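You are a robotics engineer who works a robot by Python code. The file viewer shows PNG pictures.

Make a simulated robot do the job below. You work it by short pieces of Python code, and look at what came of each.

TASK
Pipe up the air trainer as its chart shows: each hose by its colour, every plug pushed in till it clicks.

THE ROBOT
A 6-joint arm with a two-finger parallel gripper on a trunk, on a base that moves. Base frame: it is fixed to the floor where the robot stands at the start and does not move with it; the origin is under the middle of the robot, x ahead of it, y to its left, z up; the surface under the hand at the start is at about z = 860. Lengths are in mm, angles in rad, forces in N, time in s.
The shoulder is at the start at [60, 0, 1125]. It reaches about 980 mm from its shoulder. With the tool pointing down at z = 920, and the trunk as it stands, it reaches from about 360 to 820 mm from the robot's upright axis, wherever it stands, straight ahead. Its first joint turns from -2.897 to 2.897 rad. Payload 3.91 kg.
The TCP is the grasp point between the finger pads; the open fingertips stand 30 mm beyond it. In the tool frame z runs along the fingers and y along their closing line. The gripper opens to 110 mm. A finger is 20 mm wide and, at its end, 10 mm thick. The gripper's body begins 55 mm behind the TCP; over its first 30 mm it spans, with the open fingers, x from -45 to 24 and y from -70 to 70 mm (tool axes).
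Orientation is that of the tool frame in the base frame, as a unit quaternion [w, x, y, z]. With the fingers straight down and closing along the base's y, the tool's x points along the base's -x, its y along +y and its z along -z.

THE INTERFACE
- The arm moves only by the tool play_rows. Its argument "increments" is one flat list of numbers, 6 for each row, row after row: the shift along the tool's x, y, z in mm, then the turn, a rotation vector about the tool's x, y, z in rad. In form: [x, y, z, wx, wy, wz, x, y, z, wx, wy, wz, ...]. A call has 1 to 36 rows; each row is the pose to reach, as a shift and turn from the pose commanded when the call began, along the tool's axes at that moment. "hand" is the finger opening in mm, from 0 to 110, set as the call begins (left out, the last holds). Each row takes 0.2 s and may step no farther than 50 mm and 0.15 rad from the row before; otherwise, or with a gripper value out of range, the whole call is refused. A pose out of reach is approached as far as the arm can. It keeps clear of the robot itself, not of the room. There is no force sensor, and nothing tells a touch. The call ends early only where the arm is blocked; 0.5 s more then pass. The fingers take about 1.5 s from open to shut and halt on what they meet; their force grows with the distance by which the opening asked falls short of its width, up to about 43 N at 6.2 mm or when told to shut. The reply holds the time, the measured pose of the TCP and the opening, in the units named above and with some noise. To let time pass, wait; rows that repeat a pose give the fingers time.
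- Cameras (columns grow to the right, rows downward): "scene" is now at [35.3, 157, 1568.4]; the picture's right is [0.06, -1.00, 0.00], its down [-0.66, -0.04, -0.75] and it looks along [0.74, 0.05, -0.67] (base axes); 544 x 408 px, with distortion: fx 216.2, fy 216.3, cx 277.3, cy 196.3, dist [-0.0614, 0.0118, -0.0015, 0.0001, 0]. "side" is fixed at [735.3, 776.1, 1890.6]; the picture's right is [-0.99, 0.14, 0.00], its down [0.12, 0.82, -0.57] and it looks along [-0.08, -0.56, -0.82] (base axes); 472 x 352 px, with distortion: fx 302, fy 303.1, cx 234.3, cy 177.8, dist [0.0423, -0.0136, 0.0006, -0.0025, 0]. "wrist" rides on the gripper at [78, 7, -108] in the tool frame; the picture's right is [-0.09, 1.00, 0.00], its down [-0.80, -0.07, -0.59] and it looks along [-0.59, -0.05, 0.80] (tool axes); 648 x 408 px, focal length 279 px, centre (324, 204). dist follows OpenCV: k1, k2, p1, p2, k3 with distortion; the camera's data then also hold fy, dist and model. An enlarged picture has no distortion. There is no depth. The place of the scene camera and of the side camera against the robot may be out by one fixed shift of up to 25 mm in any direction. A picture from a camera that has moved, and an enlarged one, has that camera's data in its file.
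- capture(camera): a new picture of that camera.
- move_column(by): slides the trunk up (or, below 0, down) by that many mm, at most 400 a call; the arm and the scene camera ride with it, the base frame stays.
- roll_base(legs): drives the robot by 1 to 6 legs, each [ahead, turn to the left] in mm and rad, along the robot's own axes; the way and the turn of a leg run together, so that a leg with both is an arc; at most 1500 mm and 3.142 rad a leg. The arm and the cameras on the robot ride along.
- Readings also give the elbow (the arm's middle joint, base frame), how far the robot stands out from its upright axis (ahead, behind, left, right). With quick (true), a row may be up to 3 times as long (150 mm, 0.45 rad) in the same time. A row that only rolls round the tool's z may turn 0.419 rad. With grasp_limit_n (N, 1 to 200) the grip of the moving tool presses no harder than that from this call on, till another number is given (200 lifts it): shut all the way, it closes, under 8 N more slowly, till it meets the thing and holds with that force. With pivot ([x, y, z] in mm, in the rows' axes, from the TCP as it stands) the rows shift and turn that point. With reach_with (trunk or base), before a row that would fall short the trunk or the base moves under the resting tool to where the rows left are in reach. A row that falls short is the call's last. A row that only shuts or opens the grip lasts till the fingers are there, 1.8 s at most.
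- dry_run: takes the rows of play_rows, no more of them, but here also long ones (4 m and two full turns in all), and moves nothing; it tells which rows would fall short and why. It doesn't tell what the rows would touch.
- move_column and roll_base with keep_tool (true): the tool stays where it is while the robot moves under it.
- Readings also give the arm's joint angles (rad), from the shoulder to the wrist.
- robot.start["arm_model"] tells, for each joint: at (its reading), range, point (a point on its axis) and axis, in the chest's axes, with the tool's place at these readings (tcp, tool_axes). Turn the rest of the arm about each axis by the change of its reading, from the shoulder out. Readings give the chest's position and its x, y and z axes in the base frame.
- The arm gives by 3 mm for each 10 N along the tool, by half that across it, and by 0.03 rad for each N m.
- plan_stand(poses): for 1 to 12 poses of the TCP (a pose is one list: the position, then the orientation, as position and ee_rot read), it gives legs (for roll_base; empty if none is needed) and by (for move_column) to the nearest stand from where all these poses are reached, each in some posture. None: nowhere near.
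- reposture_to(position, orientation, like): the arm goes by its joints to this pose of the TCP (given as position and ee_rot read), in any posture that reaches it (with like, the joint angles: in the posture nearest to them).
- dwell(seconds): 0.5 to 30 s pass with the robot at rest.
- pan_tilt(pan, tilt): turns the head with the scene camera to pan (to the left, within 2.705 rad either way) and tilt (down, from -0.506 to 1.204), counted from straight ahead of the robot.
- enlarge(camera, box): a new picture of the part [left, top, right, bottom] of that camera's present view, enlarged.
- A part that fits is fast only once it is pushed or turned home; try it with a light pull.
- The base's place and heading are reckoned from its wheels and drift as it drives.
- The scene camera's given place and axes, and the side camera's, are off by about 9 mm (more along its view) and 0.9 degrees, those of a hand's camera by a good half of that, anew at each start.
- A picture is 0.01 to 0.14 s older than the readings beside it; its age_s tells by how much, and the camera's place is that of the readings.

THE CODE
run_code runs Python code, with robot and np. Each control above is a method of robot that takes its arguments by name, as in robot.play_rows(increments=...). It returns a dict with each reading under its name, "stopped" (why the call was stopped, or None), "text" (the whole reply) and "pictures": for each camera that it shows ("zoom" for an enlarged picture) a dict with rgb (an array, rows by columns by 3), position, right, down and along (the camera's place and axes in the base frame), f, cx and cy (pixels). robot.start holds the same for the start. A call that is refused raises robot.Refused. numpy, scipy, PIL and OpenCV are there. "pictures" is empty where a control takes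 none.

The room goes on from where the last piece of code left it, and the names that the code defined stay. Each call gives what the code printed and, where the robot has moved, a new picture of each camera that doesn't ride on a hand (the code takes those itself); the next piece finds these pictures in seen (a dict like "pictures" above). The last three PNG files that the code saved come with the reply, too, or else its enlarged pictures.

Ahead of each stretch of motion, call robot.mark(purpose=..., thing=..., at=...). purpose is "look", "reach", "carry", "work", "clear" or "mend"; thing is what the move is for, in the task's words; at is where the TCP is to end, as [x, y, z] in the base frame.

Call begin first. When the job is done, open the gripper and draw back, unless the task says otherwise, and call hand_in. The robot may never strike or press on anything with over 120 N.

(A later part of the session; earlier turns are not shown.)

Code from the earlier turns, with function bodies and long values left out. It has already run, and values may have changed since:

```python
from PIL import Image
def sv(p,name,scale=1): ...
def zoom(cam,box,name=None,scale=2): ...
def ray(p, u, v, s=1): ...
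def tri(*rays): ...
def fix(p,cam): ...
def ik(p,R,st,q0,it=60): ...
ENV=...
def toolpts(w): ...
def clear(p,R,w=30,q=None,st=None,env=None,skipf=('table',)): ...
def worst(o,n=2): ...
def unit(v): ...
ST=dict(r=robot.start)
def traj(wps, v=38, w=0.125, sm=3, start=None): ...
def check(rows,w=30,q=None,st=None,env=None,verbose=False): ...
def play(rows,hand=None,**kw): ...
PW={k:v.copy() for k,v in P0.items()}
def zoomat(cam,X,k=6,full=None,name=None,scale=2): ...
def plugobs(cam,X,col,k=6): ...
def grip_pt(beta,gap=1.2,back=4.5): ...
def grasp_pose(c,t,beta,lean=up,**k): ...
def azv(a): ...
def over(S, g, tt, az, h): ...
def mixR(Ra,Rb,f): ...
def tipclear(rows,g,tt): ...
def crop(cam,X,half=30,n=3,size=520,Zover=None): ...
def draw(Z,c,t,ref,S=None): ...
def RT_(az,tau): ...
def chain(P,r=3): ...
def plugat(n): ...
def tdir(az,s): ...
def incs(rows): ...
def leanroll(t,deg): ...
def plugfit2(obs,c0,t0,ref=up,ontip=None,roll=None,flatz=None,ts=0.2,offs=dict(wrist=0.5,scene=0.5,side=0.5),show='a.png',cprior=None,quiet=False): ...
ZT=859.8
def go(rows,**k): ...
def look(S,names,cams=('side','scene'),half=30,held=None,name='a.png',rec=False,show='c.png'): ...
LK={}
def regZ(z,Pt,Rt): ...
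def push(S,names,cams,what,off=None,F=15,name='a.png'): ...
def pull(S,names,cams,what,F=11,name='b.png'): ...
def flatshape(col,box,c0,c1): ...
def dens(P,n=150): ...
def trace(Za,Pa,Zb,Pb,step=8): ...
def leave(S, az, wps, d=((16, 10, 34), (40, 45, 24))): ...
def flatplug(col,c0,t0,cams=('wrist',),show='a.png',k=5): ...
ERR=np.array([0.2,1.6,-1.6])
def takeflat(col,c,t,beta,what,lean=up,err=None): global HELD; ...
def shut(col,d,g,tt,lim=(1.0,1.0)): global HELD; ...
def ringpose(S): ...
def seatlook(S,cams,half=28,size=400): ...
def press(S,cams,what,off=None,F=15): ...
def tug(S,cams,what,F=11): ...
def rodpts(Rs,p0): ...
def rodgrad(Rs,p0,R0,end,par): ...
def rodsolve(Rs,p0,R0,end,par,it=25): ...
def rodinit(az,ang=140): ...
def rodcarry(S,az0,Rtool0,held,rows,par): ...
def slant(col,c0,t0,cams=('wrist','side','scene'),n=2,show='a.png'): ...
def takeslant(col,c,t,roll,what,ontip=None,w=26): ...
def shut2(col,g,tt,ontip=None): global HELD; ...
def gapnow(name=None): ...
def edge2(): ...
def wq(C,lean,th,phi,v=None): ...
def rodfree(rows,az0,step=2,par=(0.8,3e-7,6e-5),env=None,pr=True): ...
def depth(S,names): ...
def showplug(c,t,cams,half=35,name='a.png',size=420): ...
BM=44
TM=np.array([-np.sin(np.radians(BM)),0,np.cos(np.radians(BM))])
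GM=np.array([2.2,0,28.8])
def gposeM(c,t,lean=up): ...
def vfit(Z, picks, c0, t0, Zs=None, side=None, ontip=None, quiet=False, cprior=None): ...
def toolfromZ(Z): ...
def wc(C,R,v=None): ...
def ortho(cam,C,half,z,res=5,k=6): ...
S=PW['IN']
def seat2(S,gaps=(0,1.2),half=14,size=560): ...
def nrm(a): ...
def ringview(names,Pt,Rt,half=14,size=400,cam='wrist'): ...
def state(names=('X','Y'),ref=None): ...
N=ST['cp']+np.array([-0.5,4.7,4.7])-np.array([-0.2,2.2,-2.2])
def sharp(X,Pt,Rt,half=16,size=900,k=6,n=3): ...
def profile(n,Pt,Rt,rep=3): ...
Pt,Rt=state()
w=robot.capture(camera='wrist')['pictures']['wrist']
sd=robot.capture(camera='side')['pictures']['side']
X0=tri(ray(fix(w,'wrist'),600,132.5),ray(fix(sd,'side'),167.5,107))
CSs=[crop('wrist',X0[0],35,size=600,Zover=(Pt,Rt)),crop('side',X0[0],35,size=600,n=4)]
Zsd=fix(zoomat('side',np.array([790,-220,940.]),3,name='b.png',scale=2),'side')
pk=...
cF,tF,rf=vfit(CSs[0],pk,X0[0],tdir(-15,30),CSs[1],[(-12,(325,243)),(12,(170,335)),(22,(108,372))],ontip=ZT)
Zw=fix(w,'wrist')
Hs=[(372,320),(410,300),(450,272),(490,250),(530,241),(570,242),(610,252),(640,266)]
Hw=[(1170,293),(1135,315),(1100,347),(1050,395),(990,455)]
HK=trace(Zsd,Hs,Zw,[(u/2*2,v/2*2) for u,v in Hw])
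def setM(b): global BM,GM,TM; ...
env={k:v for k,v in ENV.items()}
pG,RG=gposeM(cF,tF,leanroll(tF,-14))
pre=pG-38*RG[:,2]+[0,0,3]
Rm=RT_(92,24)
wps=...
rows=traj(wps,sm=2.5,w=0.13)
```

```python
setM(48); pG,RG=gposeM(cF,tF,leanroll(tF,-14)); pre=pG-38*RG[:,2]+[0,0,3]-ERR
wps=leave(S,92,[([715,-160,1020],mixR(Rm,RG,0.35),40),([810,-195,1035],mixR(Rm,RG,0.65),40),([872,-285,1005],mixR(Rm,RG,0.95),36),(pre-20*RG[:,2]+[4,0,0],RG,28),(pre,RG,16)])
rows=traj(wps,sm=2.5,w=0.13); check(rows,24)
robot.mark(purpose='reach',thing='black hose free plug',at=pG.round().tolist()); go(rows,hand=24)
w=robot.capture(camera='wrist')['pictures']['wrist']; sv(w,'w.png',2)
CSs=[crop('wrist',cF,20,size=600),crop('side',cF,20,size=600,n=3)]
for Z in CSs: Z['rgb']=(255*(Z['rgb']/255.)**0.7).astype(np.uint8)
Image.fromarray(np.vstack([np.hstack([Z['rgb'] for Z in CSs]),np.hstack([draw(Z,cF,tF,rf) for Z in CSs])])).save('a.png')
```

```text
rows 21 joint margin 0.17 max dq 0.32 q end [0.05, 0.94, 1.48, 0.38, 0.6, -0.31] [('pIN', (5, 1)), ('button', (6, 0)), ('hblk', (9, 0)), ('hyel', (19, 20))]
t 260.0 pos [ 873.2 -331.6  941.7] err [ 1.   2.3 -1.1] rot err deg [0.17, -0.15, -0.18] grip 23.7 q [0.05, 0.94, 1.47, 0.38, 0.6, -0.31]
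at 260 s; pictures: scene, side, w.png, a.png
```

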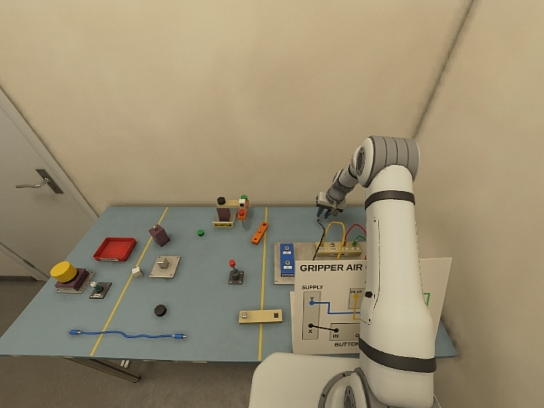

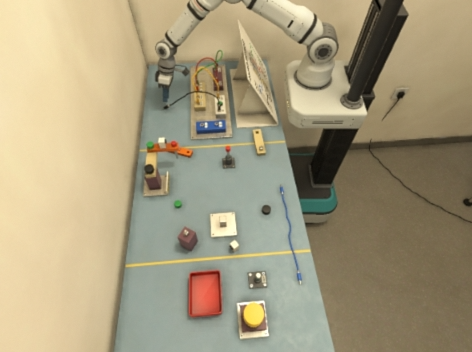

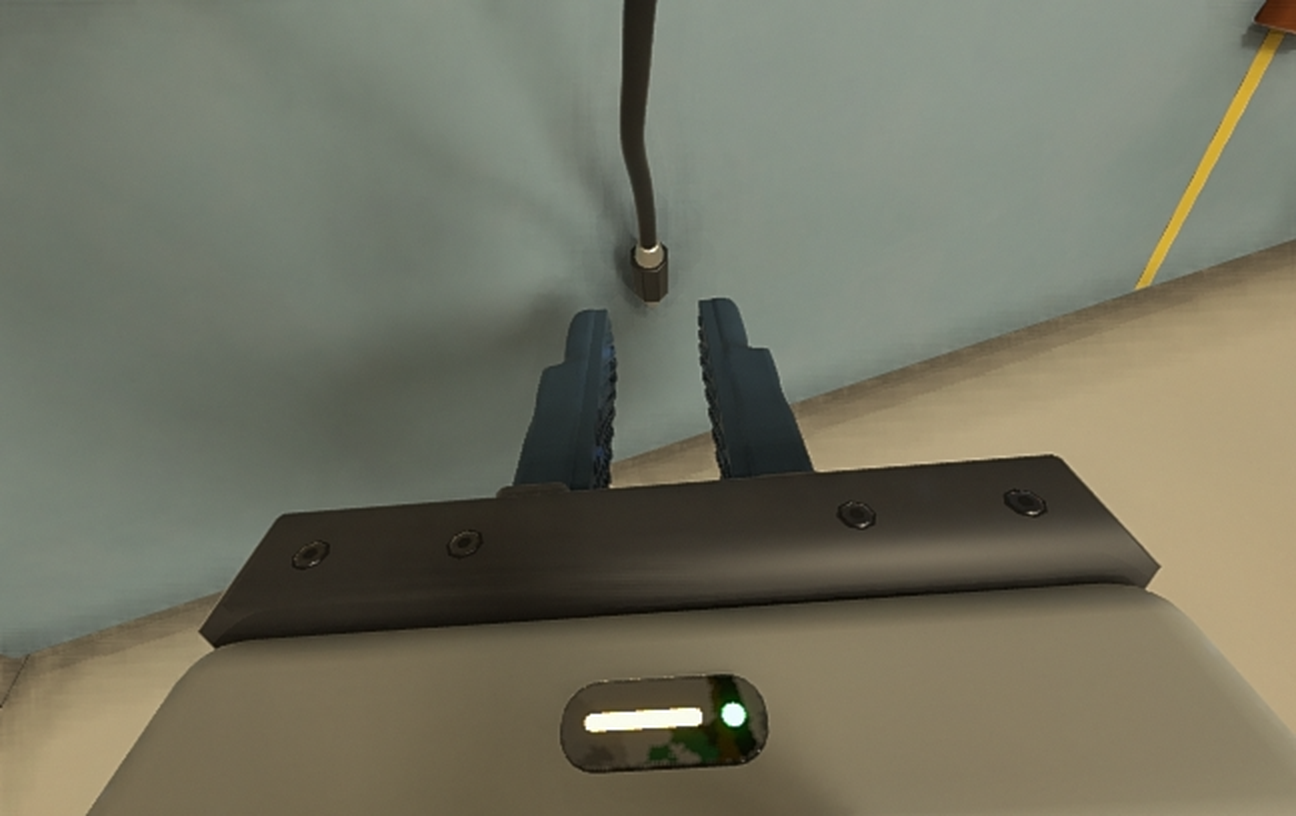

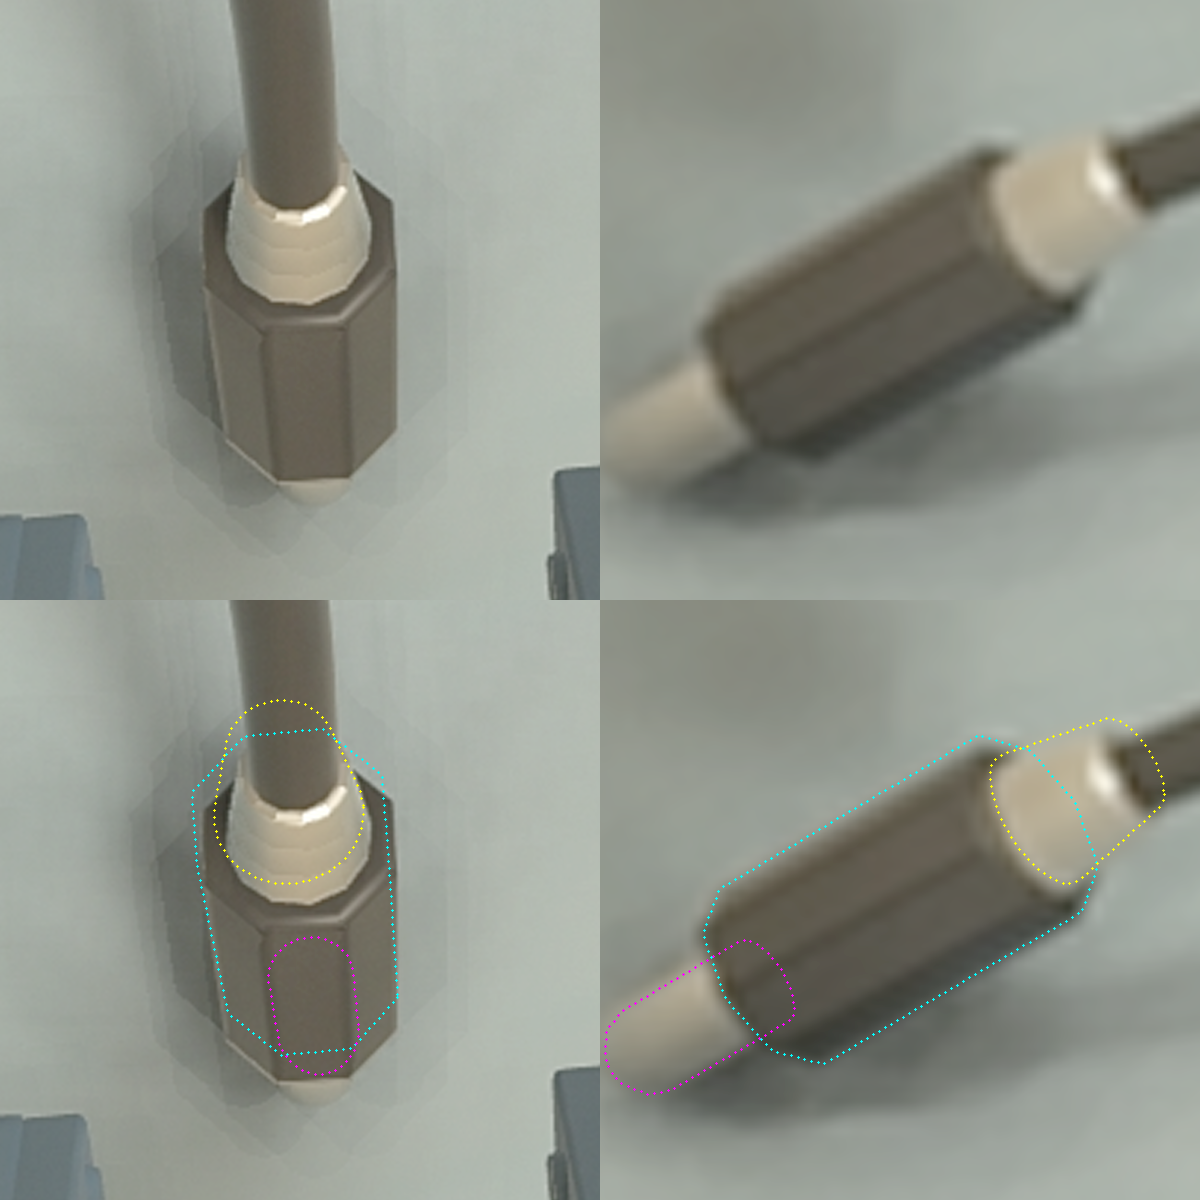

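```python
pk=[(0,-1,(203,211)),(1,-1,(204,282)),(2,-1,(264,333)),(3,-1,(344,330)),(4,-1,(397,272)),(5,-1,(393,202)),(1,1,(225,440)),(2,1,(279,481)),(3,1,(351,477)),(4,1,(397,428))]
c1,t1,rf=vfit(CSs[0],pk,cF,tF,CSs[1],[(-12,(425,225)),(12,(147,385))],ontip=ZT); c2,t2,rf2=vfit(CSs[0],pk,cF,tF,ontip=ZT)
Pt,Rt=toolfromZ(CSs[0]); print(Pt-ST['cp'])
cc=ST['cp']+ST['cR']@(Rt.T@(c1-Pt)); tc=ST['cR']@Rt.T@t1; print(cc-c1)
pc,RG=gposeM(cc,tc,leanroll(tc,-14))
rows=traj([(pc-14*RG[:,2],RG,16),(pc,RG,9)],sm=1.5,w=0.1); check(rows,24); play(rows)
CSs=[crop('wrist',c1,20,size=600),crop('side',c1,20,size=600,n=3)]
for Z in CSs: Z['rgb']=(255*(Z['rgb']/255.)**0.7).astype(np.uint8)
Pt,Rt=toolfromZ(CSs[0])
Image.fromarray(np.vstack([np.hstack([Z['rgb'] for Z in CSs]),np.hstack([draw(Z,Pt+Rt@GM,Rt@TM,Rt[:,1]) for Z in CSs])])).save('a.png')
```

```text
c [ 885.1 -320.7  874.1] az -4.7 slope 30.7 leanroll -15 tipz 859.9 cost 3.6 [0.7 0.7]
c [ 885.1 -320.7  874.3] az -4.8 slope 30.6 leanroll -15 tipz 860.1 cost 1.8 [0. 0.]
[ 1.8  1.2 -0.4]
[-1.8 -1.3  0.4]
rows 5 joint margin 1.05 max dq 0.03 q end [0.04, 1.01, 1.45, 0.42, 0.52, -0.3] [('hyel', (10, 2)), ('hblk', (18, 3)), ('hred', (50, 1)), ('pPILOT', (69, 4))]
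t 261.2 pos [ 877.8 -325.8  900.7] err [-1.3  1.4 -1.7] rot err deg [0.2, -0.12, 0.07] grip 23.7 q [0.04, 1.01, 1.46, 0.43, 0.52, -0.31]
at 261 s; pictures: scene, side, a.png
```

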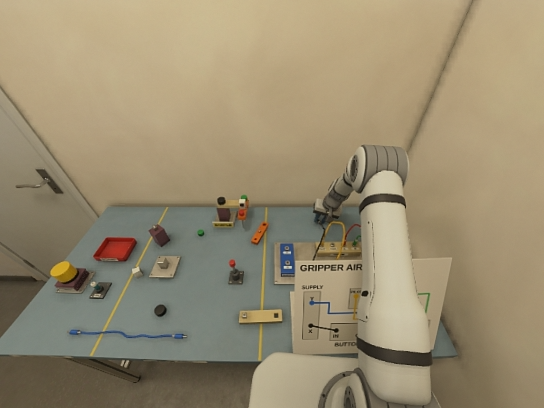

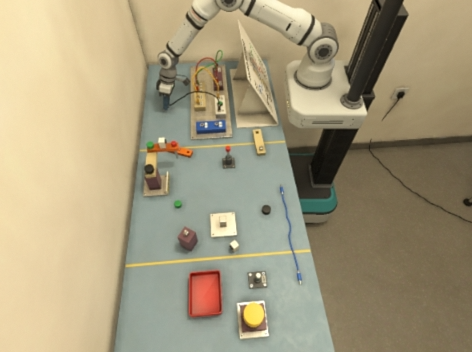

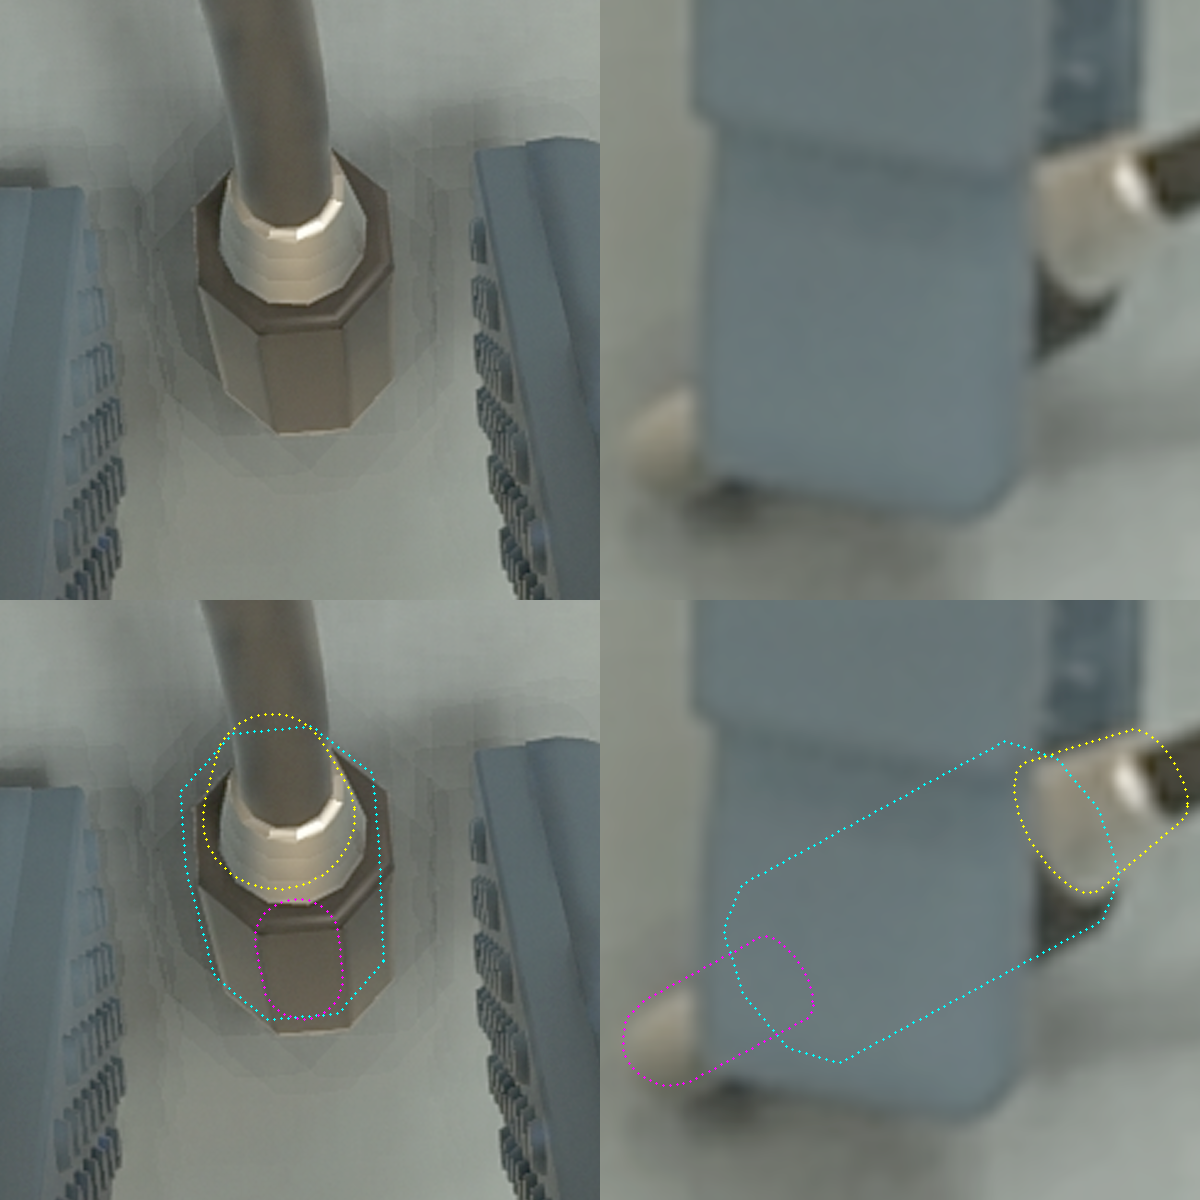

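```python
pk=[(0,-1,(193,210)),(1,-1,(198,283)),(2,-1,(259,335)),(3,-1,(342,330)),(4,-1,(394,266)),(5,-1,(388,193)),(1,1,(224,394)),(2,1,(276,433)),(3,1,(350,428)),(4,1,(392,378))]
c3,t3,rf3=vfit(CSs[0],pk,c1,t1,ontip=ZT); g=Rt.T@(c3-Pt); tt=Rt.T@t3; print(g,tt.round(3).tolist(),np.degrees(np.arctan2(tt[0],tt[2])),GM)
d=np.array([0,g[1],min(0,g[2]-GM[2])]); print(d)
R=ST['cR'].copy(); play([(ST['cp']+R@d,R)]*3,hand=0)
CSs=[crop('wrist',c1,20,size=600),crop('side',c1,20,size=600,n=3)]
for Z in CSs: Z['rgb']=(255*(Z['rgb']/255.)**0.7).astype(np.uint8)
Pt,Rt=toolfromZ(CSs[0]); g1=g-d
Image.fromarray(np.vstack([np.hstack([Z['rgb'] for Z in CSs]),np.hstack([draw(Z,Pt+Rt@g1,Rt@tt,Rt[:,1]) for Z in CSs])])).save('a.png'); print(g1)
```

```text
c [ 884.8 -320.6  874.4] az -4.9 slope 30.9 leanroll -14 tipz 860.1 cost 2.6 [0. 0.]
[ 1.2  0.7 28. ] [-0.742, -0.008, 0.671] -47.8854783615561 [ 2.2  0.  28.6]
[ 0.   0.7 -0.6]
t 262.4 pos [ 879.6 -324.   902.2] err [ 0.5  2.6 -0.9] rot err deg [0.2, -0.12, 0.07] grip 10.9 q [0.04, 1.01, 1.46, 0.43, 0.51, -0.31]
[ 1.2  0.  28.6]
at 262 s; pictures: scene, side, a.png
```

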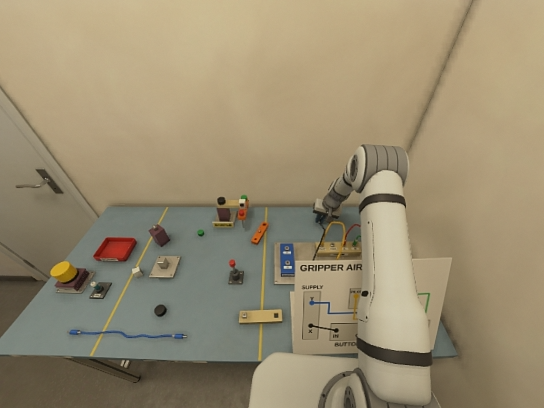

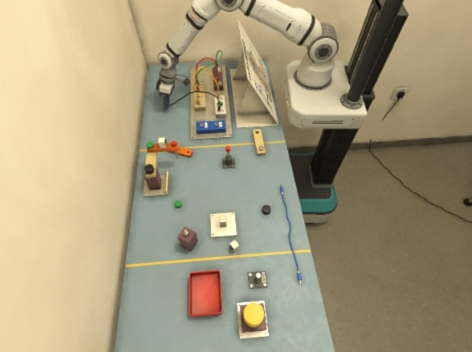

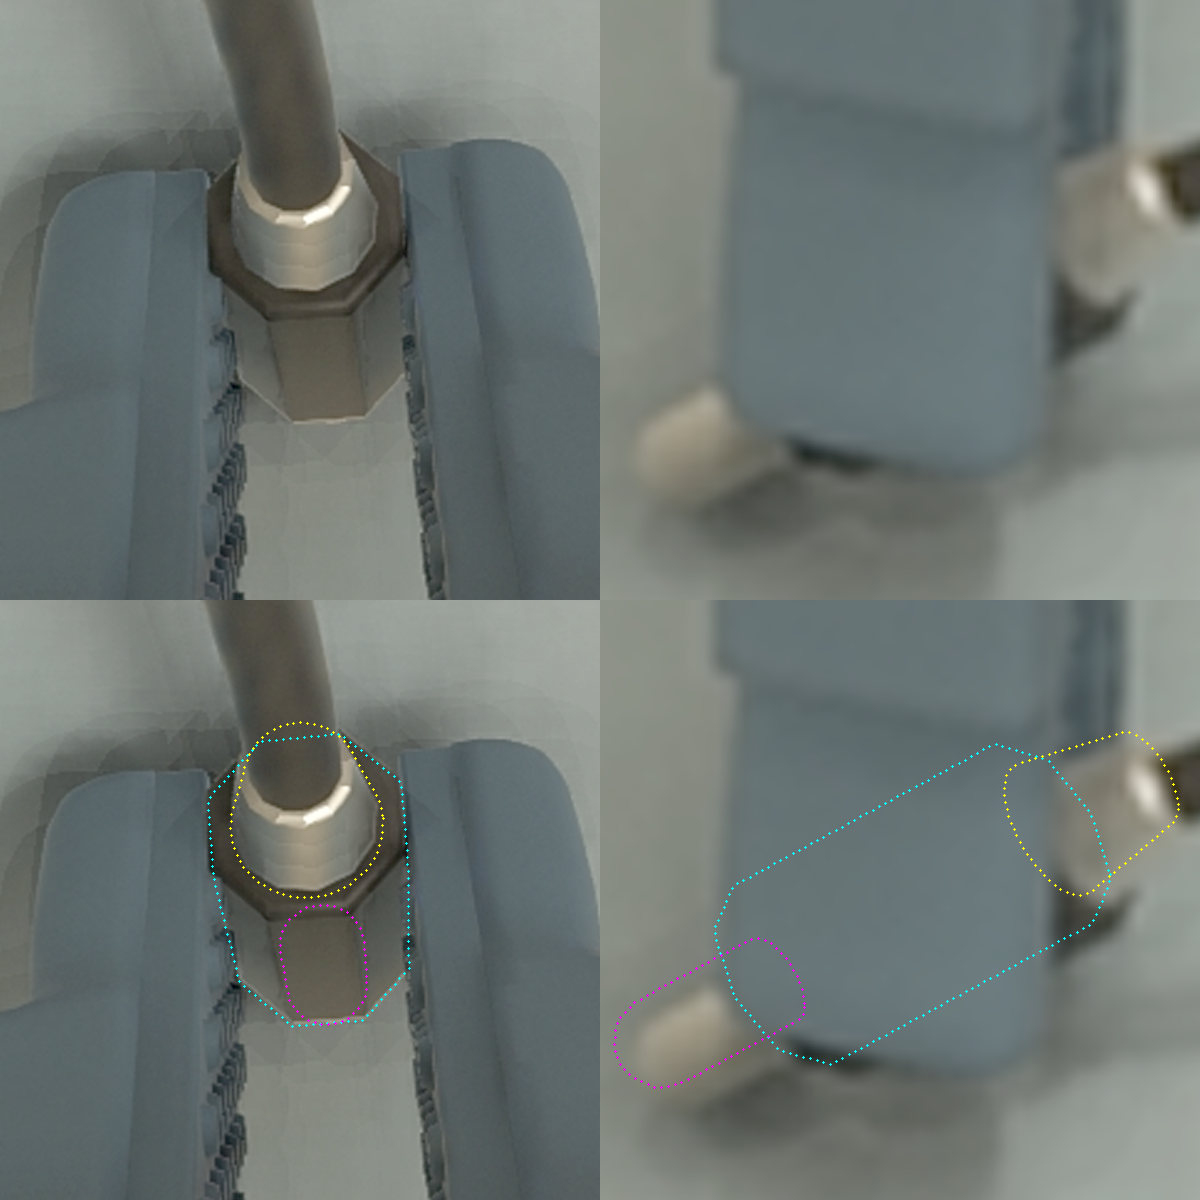

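```python
HELD=(np.array([1.5,0,28.8]),unit([tt[0],-0.002,tt[2]])); S=PW['X']; env={k:v for k,v in ENV.items() if k!='hblk'}
az=88; p,R=over(S,*HELD,az,8); p=p-np.array([0,2.2,-2.2]); R0=ST['cR'].copy(); C0=ST['cp']+R0@HELD[0]; C1=p+R@HELD[0]
wps=[wc(C0+[-1,10,24],mixR(R0,R,0.06),20),wc([845,-230,950],mixR(R0,R,0.33)),wc([765,-150,985],mixR(R0,R,0.7)),wc(C1+[14,4,24],R,26),(p,R,12)]
rows=traj(wps,sm=2); check(rows,11,env=env,verbose=True); print(tipclear(rows,*HELD))
print([round(np.linalg.norm(a+b@HELD[0]-PW['IN']-[0,0,11])) for a,b in rows])
```

```text
0 [ 879.3 -324.5  907.6] [0.03, 1.0, 1.45, 0.38, 0.54, -0.29] [('hyel', 12), ('hred', 54)]
1 [ 878.9 -317.8  919.3] [0.01, 0.99, 1.44, 0.31, 0.58, -0.25] [('hyel', 14), ('hred', 63)]
2 [ 875.5 -304.   933.3] [-0.02, 0.97, 1.43, 0.21, 0.64, -0.22] [('hyel', 22), ('hred', 77)]
3 [ 869.2 -285.6  944.8] [-0.06, 0.95, 1.42, 0.11, 0.7, -0.2] [('hyel', 35), ('wallB', 91)]
4 [ 862.3 -266.4  955.8] [-0.11, 0.93, 1.42, 0.03, 0.77, -0.19] [('hyel', 53), ('wallB', 95)]
5 [ 855.5 -247.2  966.8] [-0.16, 0.92, 1.41, -0.04, 0.83, -0.19] [('hyel', 74), ('plate', 95)]
6 [ 847.2 -229.2  976.3] [-0.2, 0.9, 1.41, -0.11, 0.9, -0.2] [('hyel', 94), ('plate', 95)]
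7 [ 836.6 -213.3  983. ] [-0.25, 0.89, 1.41, -0.17, 0.95, -0.21] [('supply', 88), ('plate', 94)]
8 [ 824.3 -198.8  987.9] [-0.29, 0.88, 1.43, -0.23, 0.99, -0.24] [('supply', 79), ('plate', 94)]
9 [ 812.  -184.2  992.7] [-0.34, 0.87, 1.44, -0.28, 1.04, -0.26] [('supply', 74), ('plate', 95)]
10 [ 799.7 -169.7  997.5] [-0.38, 0.87, 1.46, -0.33, 1.08, -0.29] [('supply', 72), ('plate', 97)]
11 [ 787.4 -155.2 1002.4] [-0.43, 0.86, 1.48, -0.38, 1.12, -0.32] [('supply', 72), ('press2', 94)]
12 [ 774.4 -142.3 1006. ] [-0.48, 0.85, 1.5, -0.43, 1.16, -0.35] [('supply', 73), ('press2', 86)]
13 [ 758.8 -135.2 1005.1] [-0.51, 0.85, 1.54, -0.49, 1.17, -0.38] [('supply', 73), ('press2', 85)]
14 [ 740.9 -133.3 1000.1] [-0.55, 0.84, 1.6, -0.54, 1.17, -0.4] [('supply', 68), ('press2', 85)]
15 [ 722.7 -132.3  994.5] [-0.58, 0.84, 1.66, -0.6, 1.17, -0.42] [('supply', 64), ('press2', 89)]
16 [ 704.5 -131.2  989. ] [-0.62, 0.83, 1.72, -0.66, 1.16, -0.44] [('supply', 59), ('plate', 92)]
17 [ 687.3 -130.4  983.1] [-0.66, 0.83, 1.78, -0.72, 1.16, -0.45] [('supply', 54), ('joy', 80)]
18 [ 675.2 -130.6  975.4] [-0.68, 0.84, 1.81, -0.75, 1.15, -0.44] [('supply', 47), ('joy', 69)]
19 [ 668.4 -132.   966. ] [-0.68, 0.85, 1.83, -0.76, 1.13, -0.42] [('supply', 38), ('joy', 62)]
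20 [ 664.3 -133.2  959.1] [-0.68, 0.86, 1.84, -0.77, 1.12, -0.41] [('supply', 31), ('joy', 59)]
21 [ 662.9 -133.6  956.5] [-0.69, 0.87, 1.85, -0.77, 1.11, -0.4] [('supply', 29), ('joy', 58)]
rows 22 joint margin 0.72 max dq 0.10 q end [-0.69, 0.87, 1.85, -0.77, 1.11, -0.4] [('hyel', (12, 0)), ('supply', (29, 21)), ('hred', (54, 0)), ('joy', (58, 21))]
{'table': 6, 'supply': 10, 'hblk': 22}
[259, 254, 245, 234, 223, 214, 206, 197, 187, 179, 173, 169, 166, 157, 144, 130, 119, 109, 101, 94, 89, 88]
at 262 s; pictures: none, as the robot has not moved
```

```python
robot.mark(purpose='carry',thing='black hose plug to X',at=(p+ERR).round().tolist()); go(rows)
w=robot.capture(camera='wrist')['pictures']['wrist']; sv(w,'w.png',2)
Pt,Rt=look(S,['Y','FEED'],cams=('side','scene'),half=25)
```

```text
t 267.1 pos [ 663.8 -131.9  957.4] err [0.9 1.7 0.9] rot err deg [0.15, -0.23, -0.11] grip 10.9 q [-0.69, 0.87, 1.84, -0.77, 1.11, -0.4]
Y off [ 0.8 -0.4] dia [6.5 7.1] exp [6.6 7.1] ok
registered tool [ 663.4 -131.9  956.1] cmd [ 662.9 -133.6  956.5] read [ 663.8 -131.9  957.4] cost 0.4
tip - socket [ 0.7 -0.4  9.7] axis [0.005, 0.003, -1.0]
at 267 s; pictures: scene, side, w.png, c.png, a.png
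```

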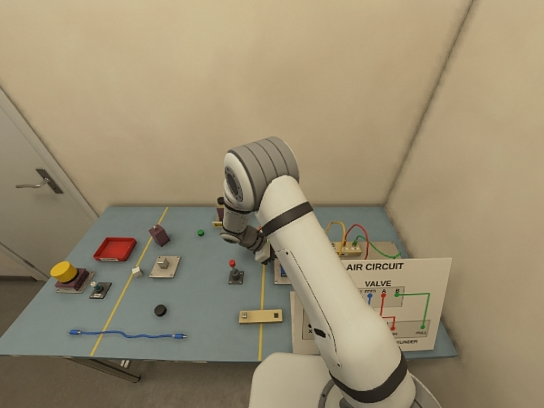

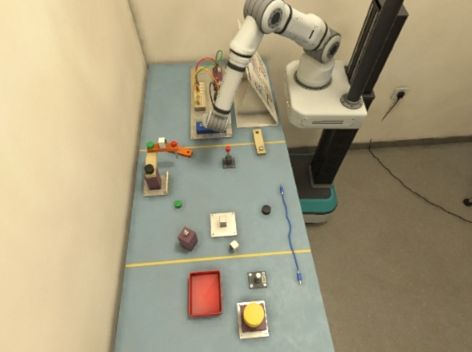

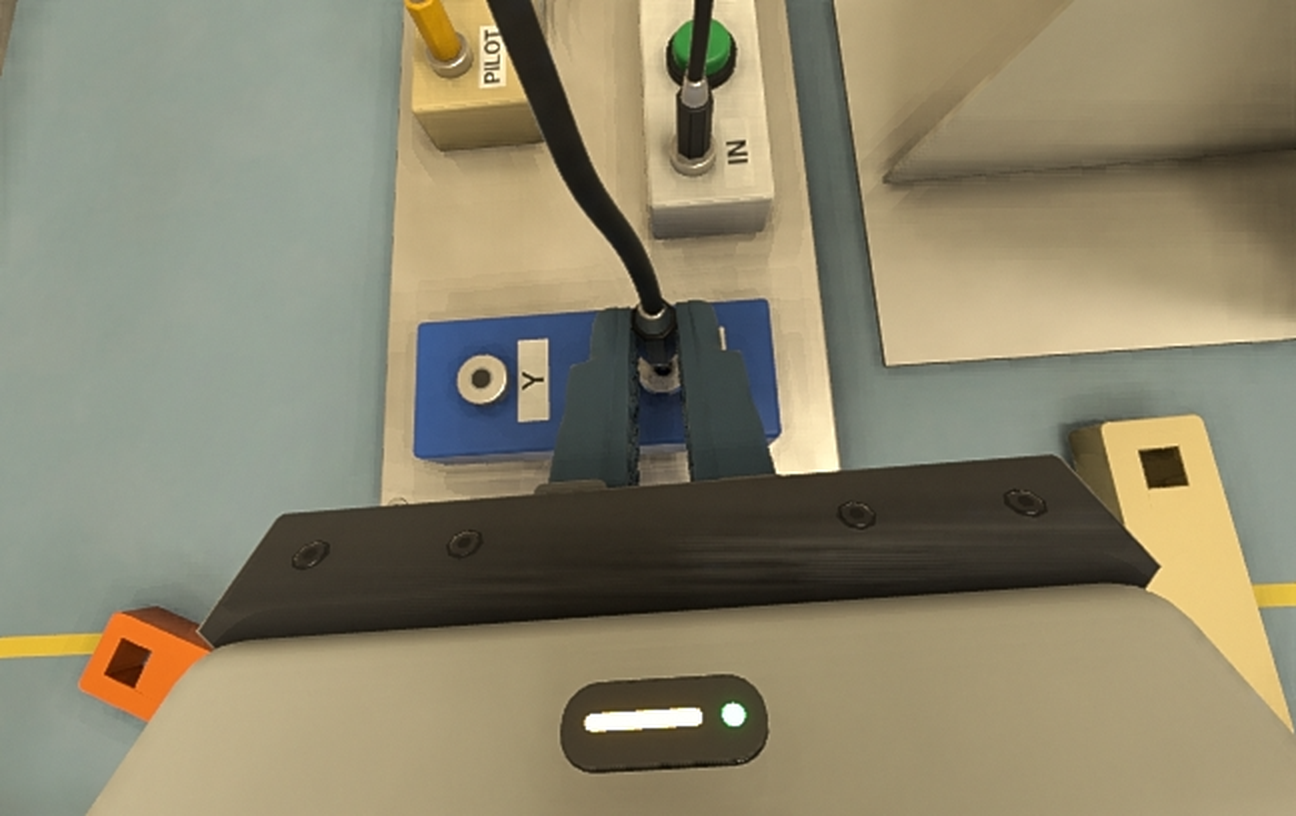

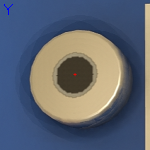

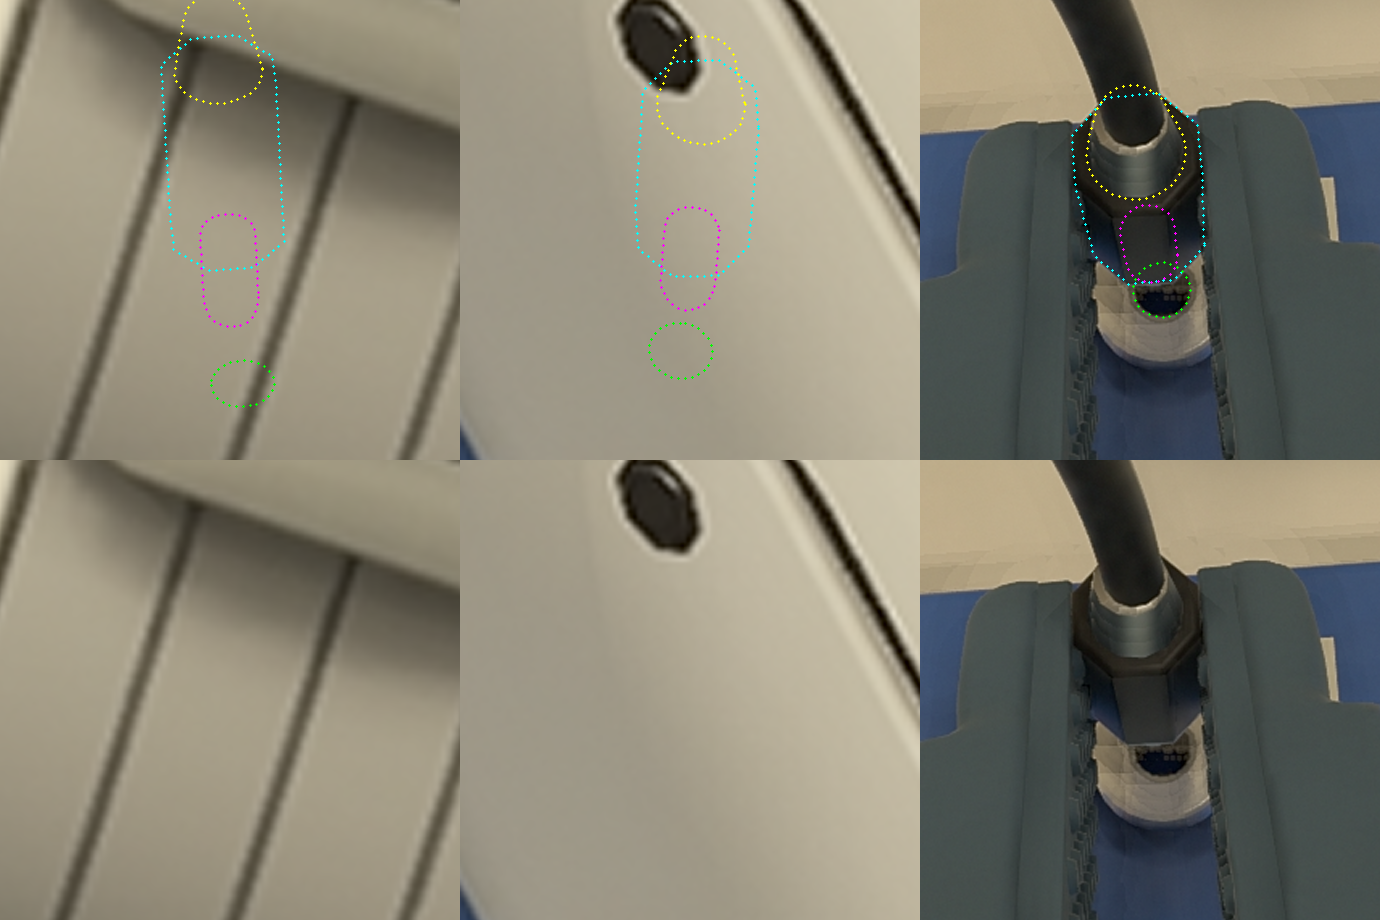

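```python
dz=press(S,(),'black hose plug into X',F=26); Pt,Rt=state(('Y',))
Image.fromarray(seat2(S,gaps=(0,2),half=16)).save('a.png')
```

```text
t 269.3 pos [ 662.2 -131.   933.3] err [0.1 4.2 5.7] rot err deg [-0.29, -0.45, -0.02] grip 10.9 q [-0.69, 0.92, 1.83, -0.78, 1.09, -0.36]
tool z read 933.3, seated would be 932.5
tip-S [0.11, -0.38, -13.77] axis [0.011, -0.005, -1.0] true-cmd [0.36, 3.56, 4.87]
at 269 s; pictures: scene, side, a.png
```

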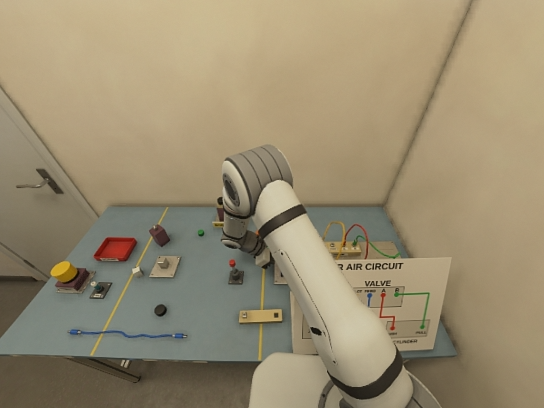

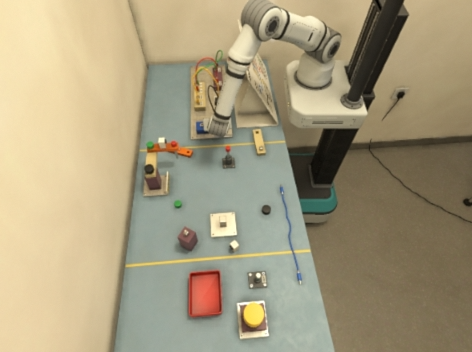

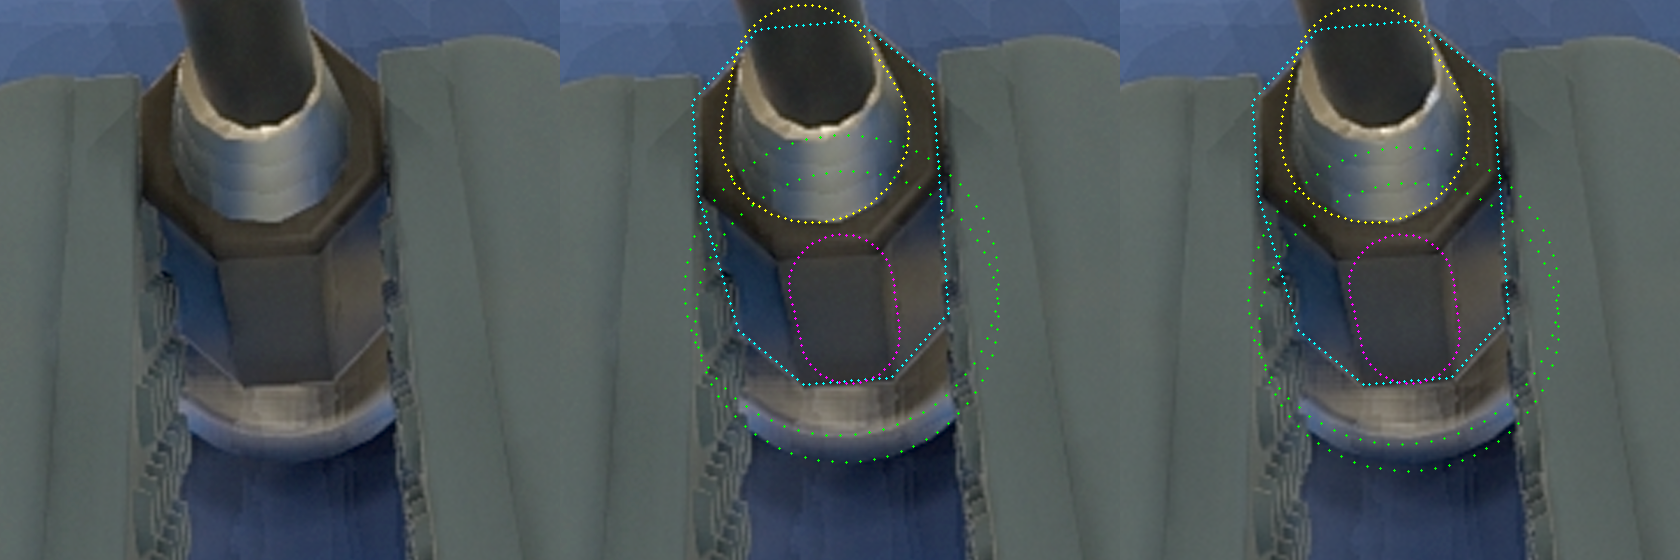

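```python
za=zoom('wrist',[300,140,360,200])['rgb']
dz=tug(S,(),'black hose plug in X',F=6.5); Pt,Rt=state(('Y',))
zb=zoom('wrist',[300,140,360,200])['rgb']
Image.fromarray(np.hstack([nrm(za),nrm(zb)])).resize((2*2*za.shape[1],2*za.shape[0]),Image.LANCZOS).save('a.png')
```

```text
t 270.4 pos [ 662.2 -131.1  933.4] err [ 0.   1.6 -1.3] rot err deg [-0.03, -0.34, 0.02] grip 10.9 q [-0.69, 0.92, 1.83, -0.78, 1.09, -0.36]
tool z read 933.4, seated would be 932.6
tip-S [-0.07, -0.06, -13.23] axis [0.008, -0.002, -1.0] true-cmd [0.27, 1.34, -1.6]
at 270 s; pictures: scene, side
```

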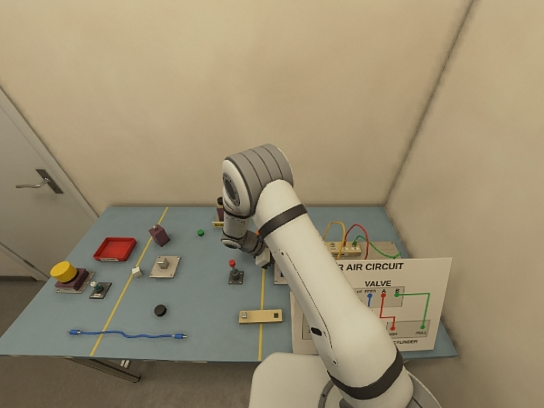

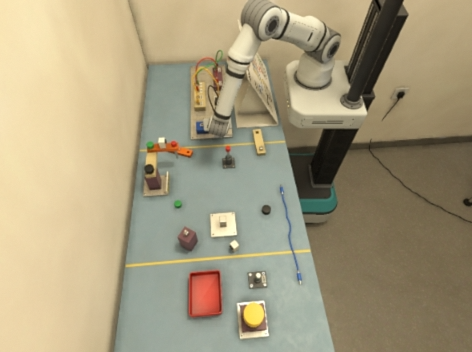

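```python
Image.fromarray(np.hstack([nrm(za),nrm(zb)])).save('b.png'); print(za.shape)
ENV['pX']=plugat('X')
c0=np.array([446,200.7,ZT+6]); po=[plugobs(cam,c0,'blue',6) for cam in ('scene','side')]
cB,tB=plugfit2(po,c0,azv(-94),flatz=ZT+6,roll=0,offs=dict(side=0.7,scene=0.7),show='a.png'); tB=unit([tB[0],tB[1],0])
cB=cB+np.array([-0.5,-0.8,0]); BETA=42
pG,RG=grasp_pose(cB,tB,BETA,gap=1.0); pre=pG+[0,0,40]; N=LK['neutral']; R0=ST['cR'].copy(); env={k:v for k,v in ENV.items() if k!='hblk'}
wps=[(N,R0,1.5),(N+azv(88)*12+[0,0,12],R0,12),(N+azv(95)*32+[0,0,55],R0,28),([590,-30,1040],mixR(R0,RG,0.3),42),([490,130,1020],mixR(R0,RG,0.8),44),(pre+[3,-6,25],RG,35),(pre,RG,18)]
rows=traj(wps,sm=2.5); check(rows,26,env=env,verbose=True);
```

```text
(408, 648, 3)
c [446.  200.7 865.8] az -95 slope 0 roll 0 tipz 862.7 cost 13.7 offs [-0.2  0.1  0.  -0.1]
0 [ 662.2 -132.8  934.4] [-0.69, 0.92, 1.83, -0.78, 1.09, -0.37] [('pX', 5), ('supply', 6)]
1 [ 662.2 -131.4  935.5] [-0.69, 0.92, 1.83, -0.78, 1.09, -0.37] [('pX', 5), ('supply', 8)]
2 [ 662.3 -126.8  940.6] [-0.7, 0.91, 1.82, -0.76, 1.1, -0.38] [('pX', 6), ('supply', 13)]
3 [ 661.7 -118.2  954.2] [-0.71, 0.88, 1.82, -0.74, 1.13, -0.4] [('pX', 13), ('supply', 26)]
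4 [ 657.6 -106.   973.9] [-0.74, 0.85, 1.82, -0.71, 1.16, -0.42] [('pX', 31), ('supply', 46)]
5 [644.7 -87.8 995.4] [-0.78, 0.8, 1.83, -0.67, 1.2, -0.43] [('joy', 50), ('pX', 57)]
6 [ 623.5  -64.5 1015. ] [-0.84, 0.76, 1.84, -0.62, 1.25, -0.42] [('joy', 55), ('pX', 89)]
7 [ 599.1  -36.8 1029.1] [-0.91, 0.73, 1.84, -0.56, 1.29, -0.4] [('joy', 67), ('chart', 123)]
8 [ 575.6   -5.5 1034.8] [-0.98, 0.73, 1.82, -0.51, 1.33, -0.37] [('joy', 74), ('key', 127)]
9 [ 553.    29.2 1032.6] [-1.05, 0.76, 1.77, -0.45, 1.37, -0.34] [('joy', 73), ('key', 118)]
10 [ 530.7   64.9 1028.1] [-1.12, 0.79, 1.71, -0.39, 1.41, -0.31] [('joy', 87), ('key', 116)]
11 [ 509.   100.  1022.8] [-1.18, 0.83, 1.64, -0.34, 1.46, -0.29] [('joy', 112), ('key', 124)]
12 [ 490.7  131.5 1012.5] [-1.24, 0.88, 1.56, -0.3, 1.49, -0.26] [('key', 133), ('joy', 137)]
13 [476.2 158.9 996.7] [-1.28, 0.95, 1.48, -0.27, 1.52, -0.24] [('cap', 131), ('key', 142)]
14 [464.4 183.5 977.1] [-1.31, 1.02, 1.39, -0.24, 1.54, -0.22] [('cap', 111), ('table', 127)]
15 [455.  203.1 958.1] [-1.33, 1.08, 1.31, -0.23, 1.56, -0.21] [('cap', 97), ('table', 108)]
16 [449.3 214.9 941.6] [-1.35, 1.13, 1.26, -0.21, 1.57, -0.2] [('cap', 81), ('table', 92)]
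17 [447.5 218.5 931.9] [-1.35, 1.15, 1.24, -0.21, 1.57, -0.19] [('cap', 72), ('table', 82)]
18 [447.1 219.4 928.3] [-1.35, 1.16, 1.23, -0.21, 1.57, -0.19] [('cap', 69), ('table', 79)]
rows 19 joint margin 0.44 max dq 0.09 q end [-1.35, 1.16, 1.23, -0.21, 1.57, -0.19] [('pX', (5, 0)), ('supply', (6, 0)), ('plate', (39, 0)), ('joy', (43, 0))]
at 270 s; pictures: b.png, a.png
```

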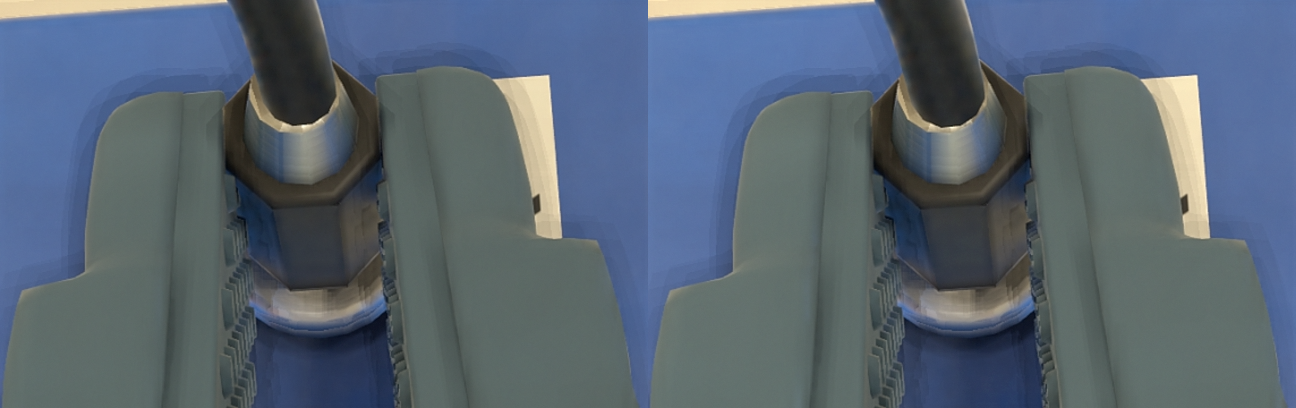

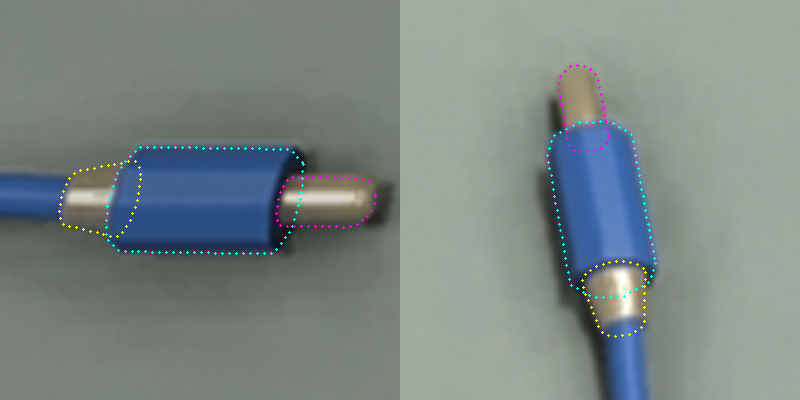

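```python
BETA=44; gw,tw=grip_pt(BETA,gap=1.0)
for a in (70,80,90,100,110):
    p,R=over(PW['Y'],gw,tw,a,-13.7); q,ok=ik(p,R,ST['st'],np.array([-0.6,0.8,2.0,-1.0,0.9,2.8])); print(a,ok,np.round(q,2).tolist(),worst(clear(p,R,24,q,ST['st'],env),4))
pG,RG=grasp_pose(cB,tB,BETA,gap=1.0); pre=pG+[0,0,40]
wps=[(N,R0,1.5),(N+azv(88)*12+[0,0,12],R0,12),(N+azv(95)*32+[0,0,55],R0,28),([590,-30,1040],mixR(R0,RG,0.3),42),([490,130,1020],mixR(R0,RG,0.8),44),(pre+[3,-6,25],RG,35),(pre,RG,18)]
rows=traj(wps,sm=2.5); check(rows,26,env=env)
robot.mark(purpose='reach',thing='blue hose plug',at=pG.round().tolist()); go(rows,hand=26)
c,t,Pt,Rt=flatplug('blue',cB,tB)
Zsd=fix(zoomat('side',np.array([690,-260,960.]),4,name='b.png',scale=2),'side'); Zsc=fix(zoomat('scene',np.array([690,-260,980.]),4,name='c.png',scale=2),'scene')
```

```text
70 True [-0.56, 1.03, 1.48, -0.55, 1.26, 2.68] [('press2', 4), ('supply', 4), ('press', 14), ('pX', 37)]
80 True [-0.59, 1.0, 1.57, -0.66, 1.17, 2.64] [('supply', 4), ('press2', 28), ('pX', 36), ('plate', 37)]
90 True [-0.62, 0.96, 1.67, -0.78, 1.08, 2.62] [('supply', 4), ('pX', 32), ('plate', 37), ('joy', 50)]
100 True [-0.64, 0.92, 1.77, -0.92, 0.98, 2.62] [('supply', 4), ('joy', 25), ('pX', 26), ('plate', 37)]
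110 True [-0.65, 0.89, 1.87, -1.08, 0.89, 2.64] [('supply', 4), ('joy', 10), ('pX', 21), ('plate', 37)]
rows 19 joint margin 0.48 max dq 0.08 q end [-1.35, 1.14, 1.26, -0.2, 1.52, -0.19] [('pX', (5, 0)), ('supply', (6, 0)), ('plate', (39, 0)), ('joy', (43, 0))]
t 275.0 pos [447.5 221.  927.3] err [ 0.5  2.2 -1.5] rot err deg [0.09, 0.03, -0.15] grip 25.8 q [-1.35, 1.14, 1.25, -0.2, 1.53, -0.19]
c [445.1 200.7 865.8] az -94 slope -0 roll -0 tipz 862.8 cost 2.0 offs [ 0. -0.]
tool by camera - command [-0.7  2.2 -1.1]
at 275 s; pictures: scene, side, a.png, b.png, c.png
```

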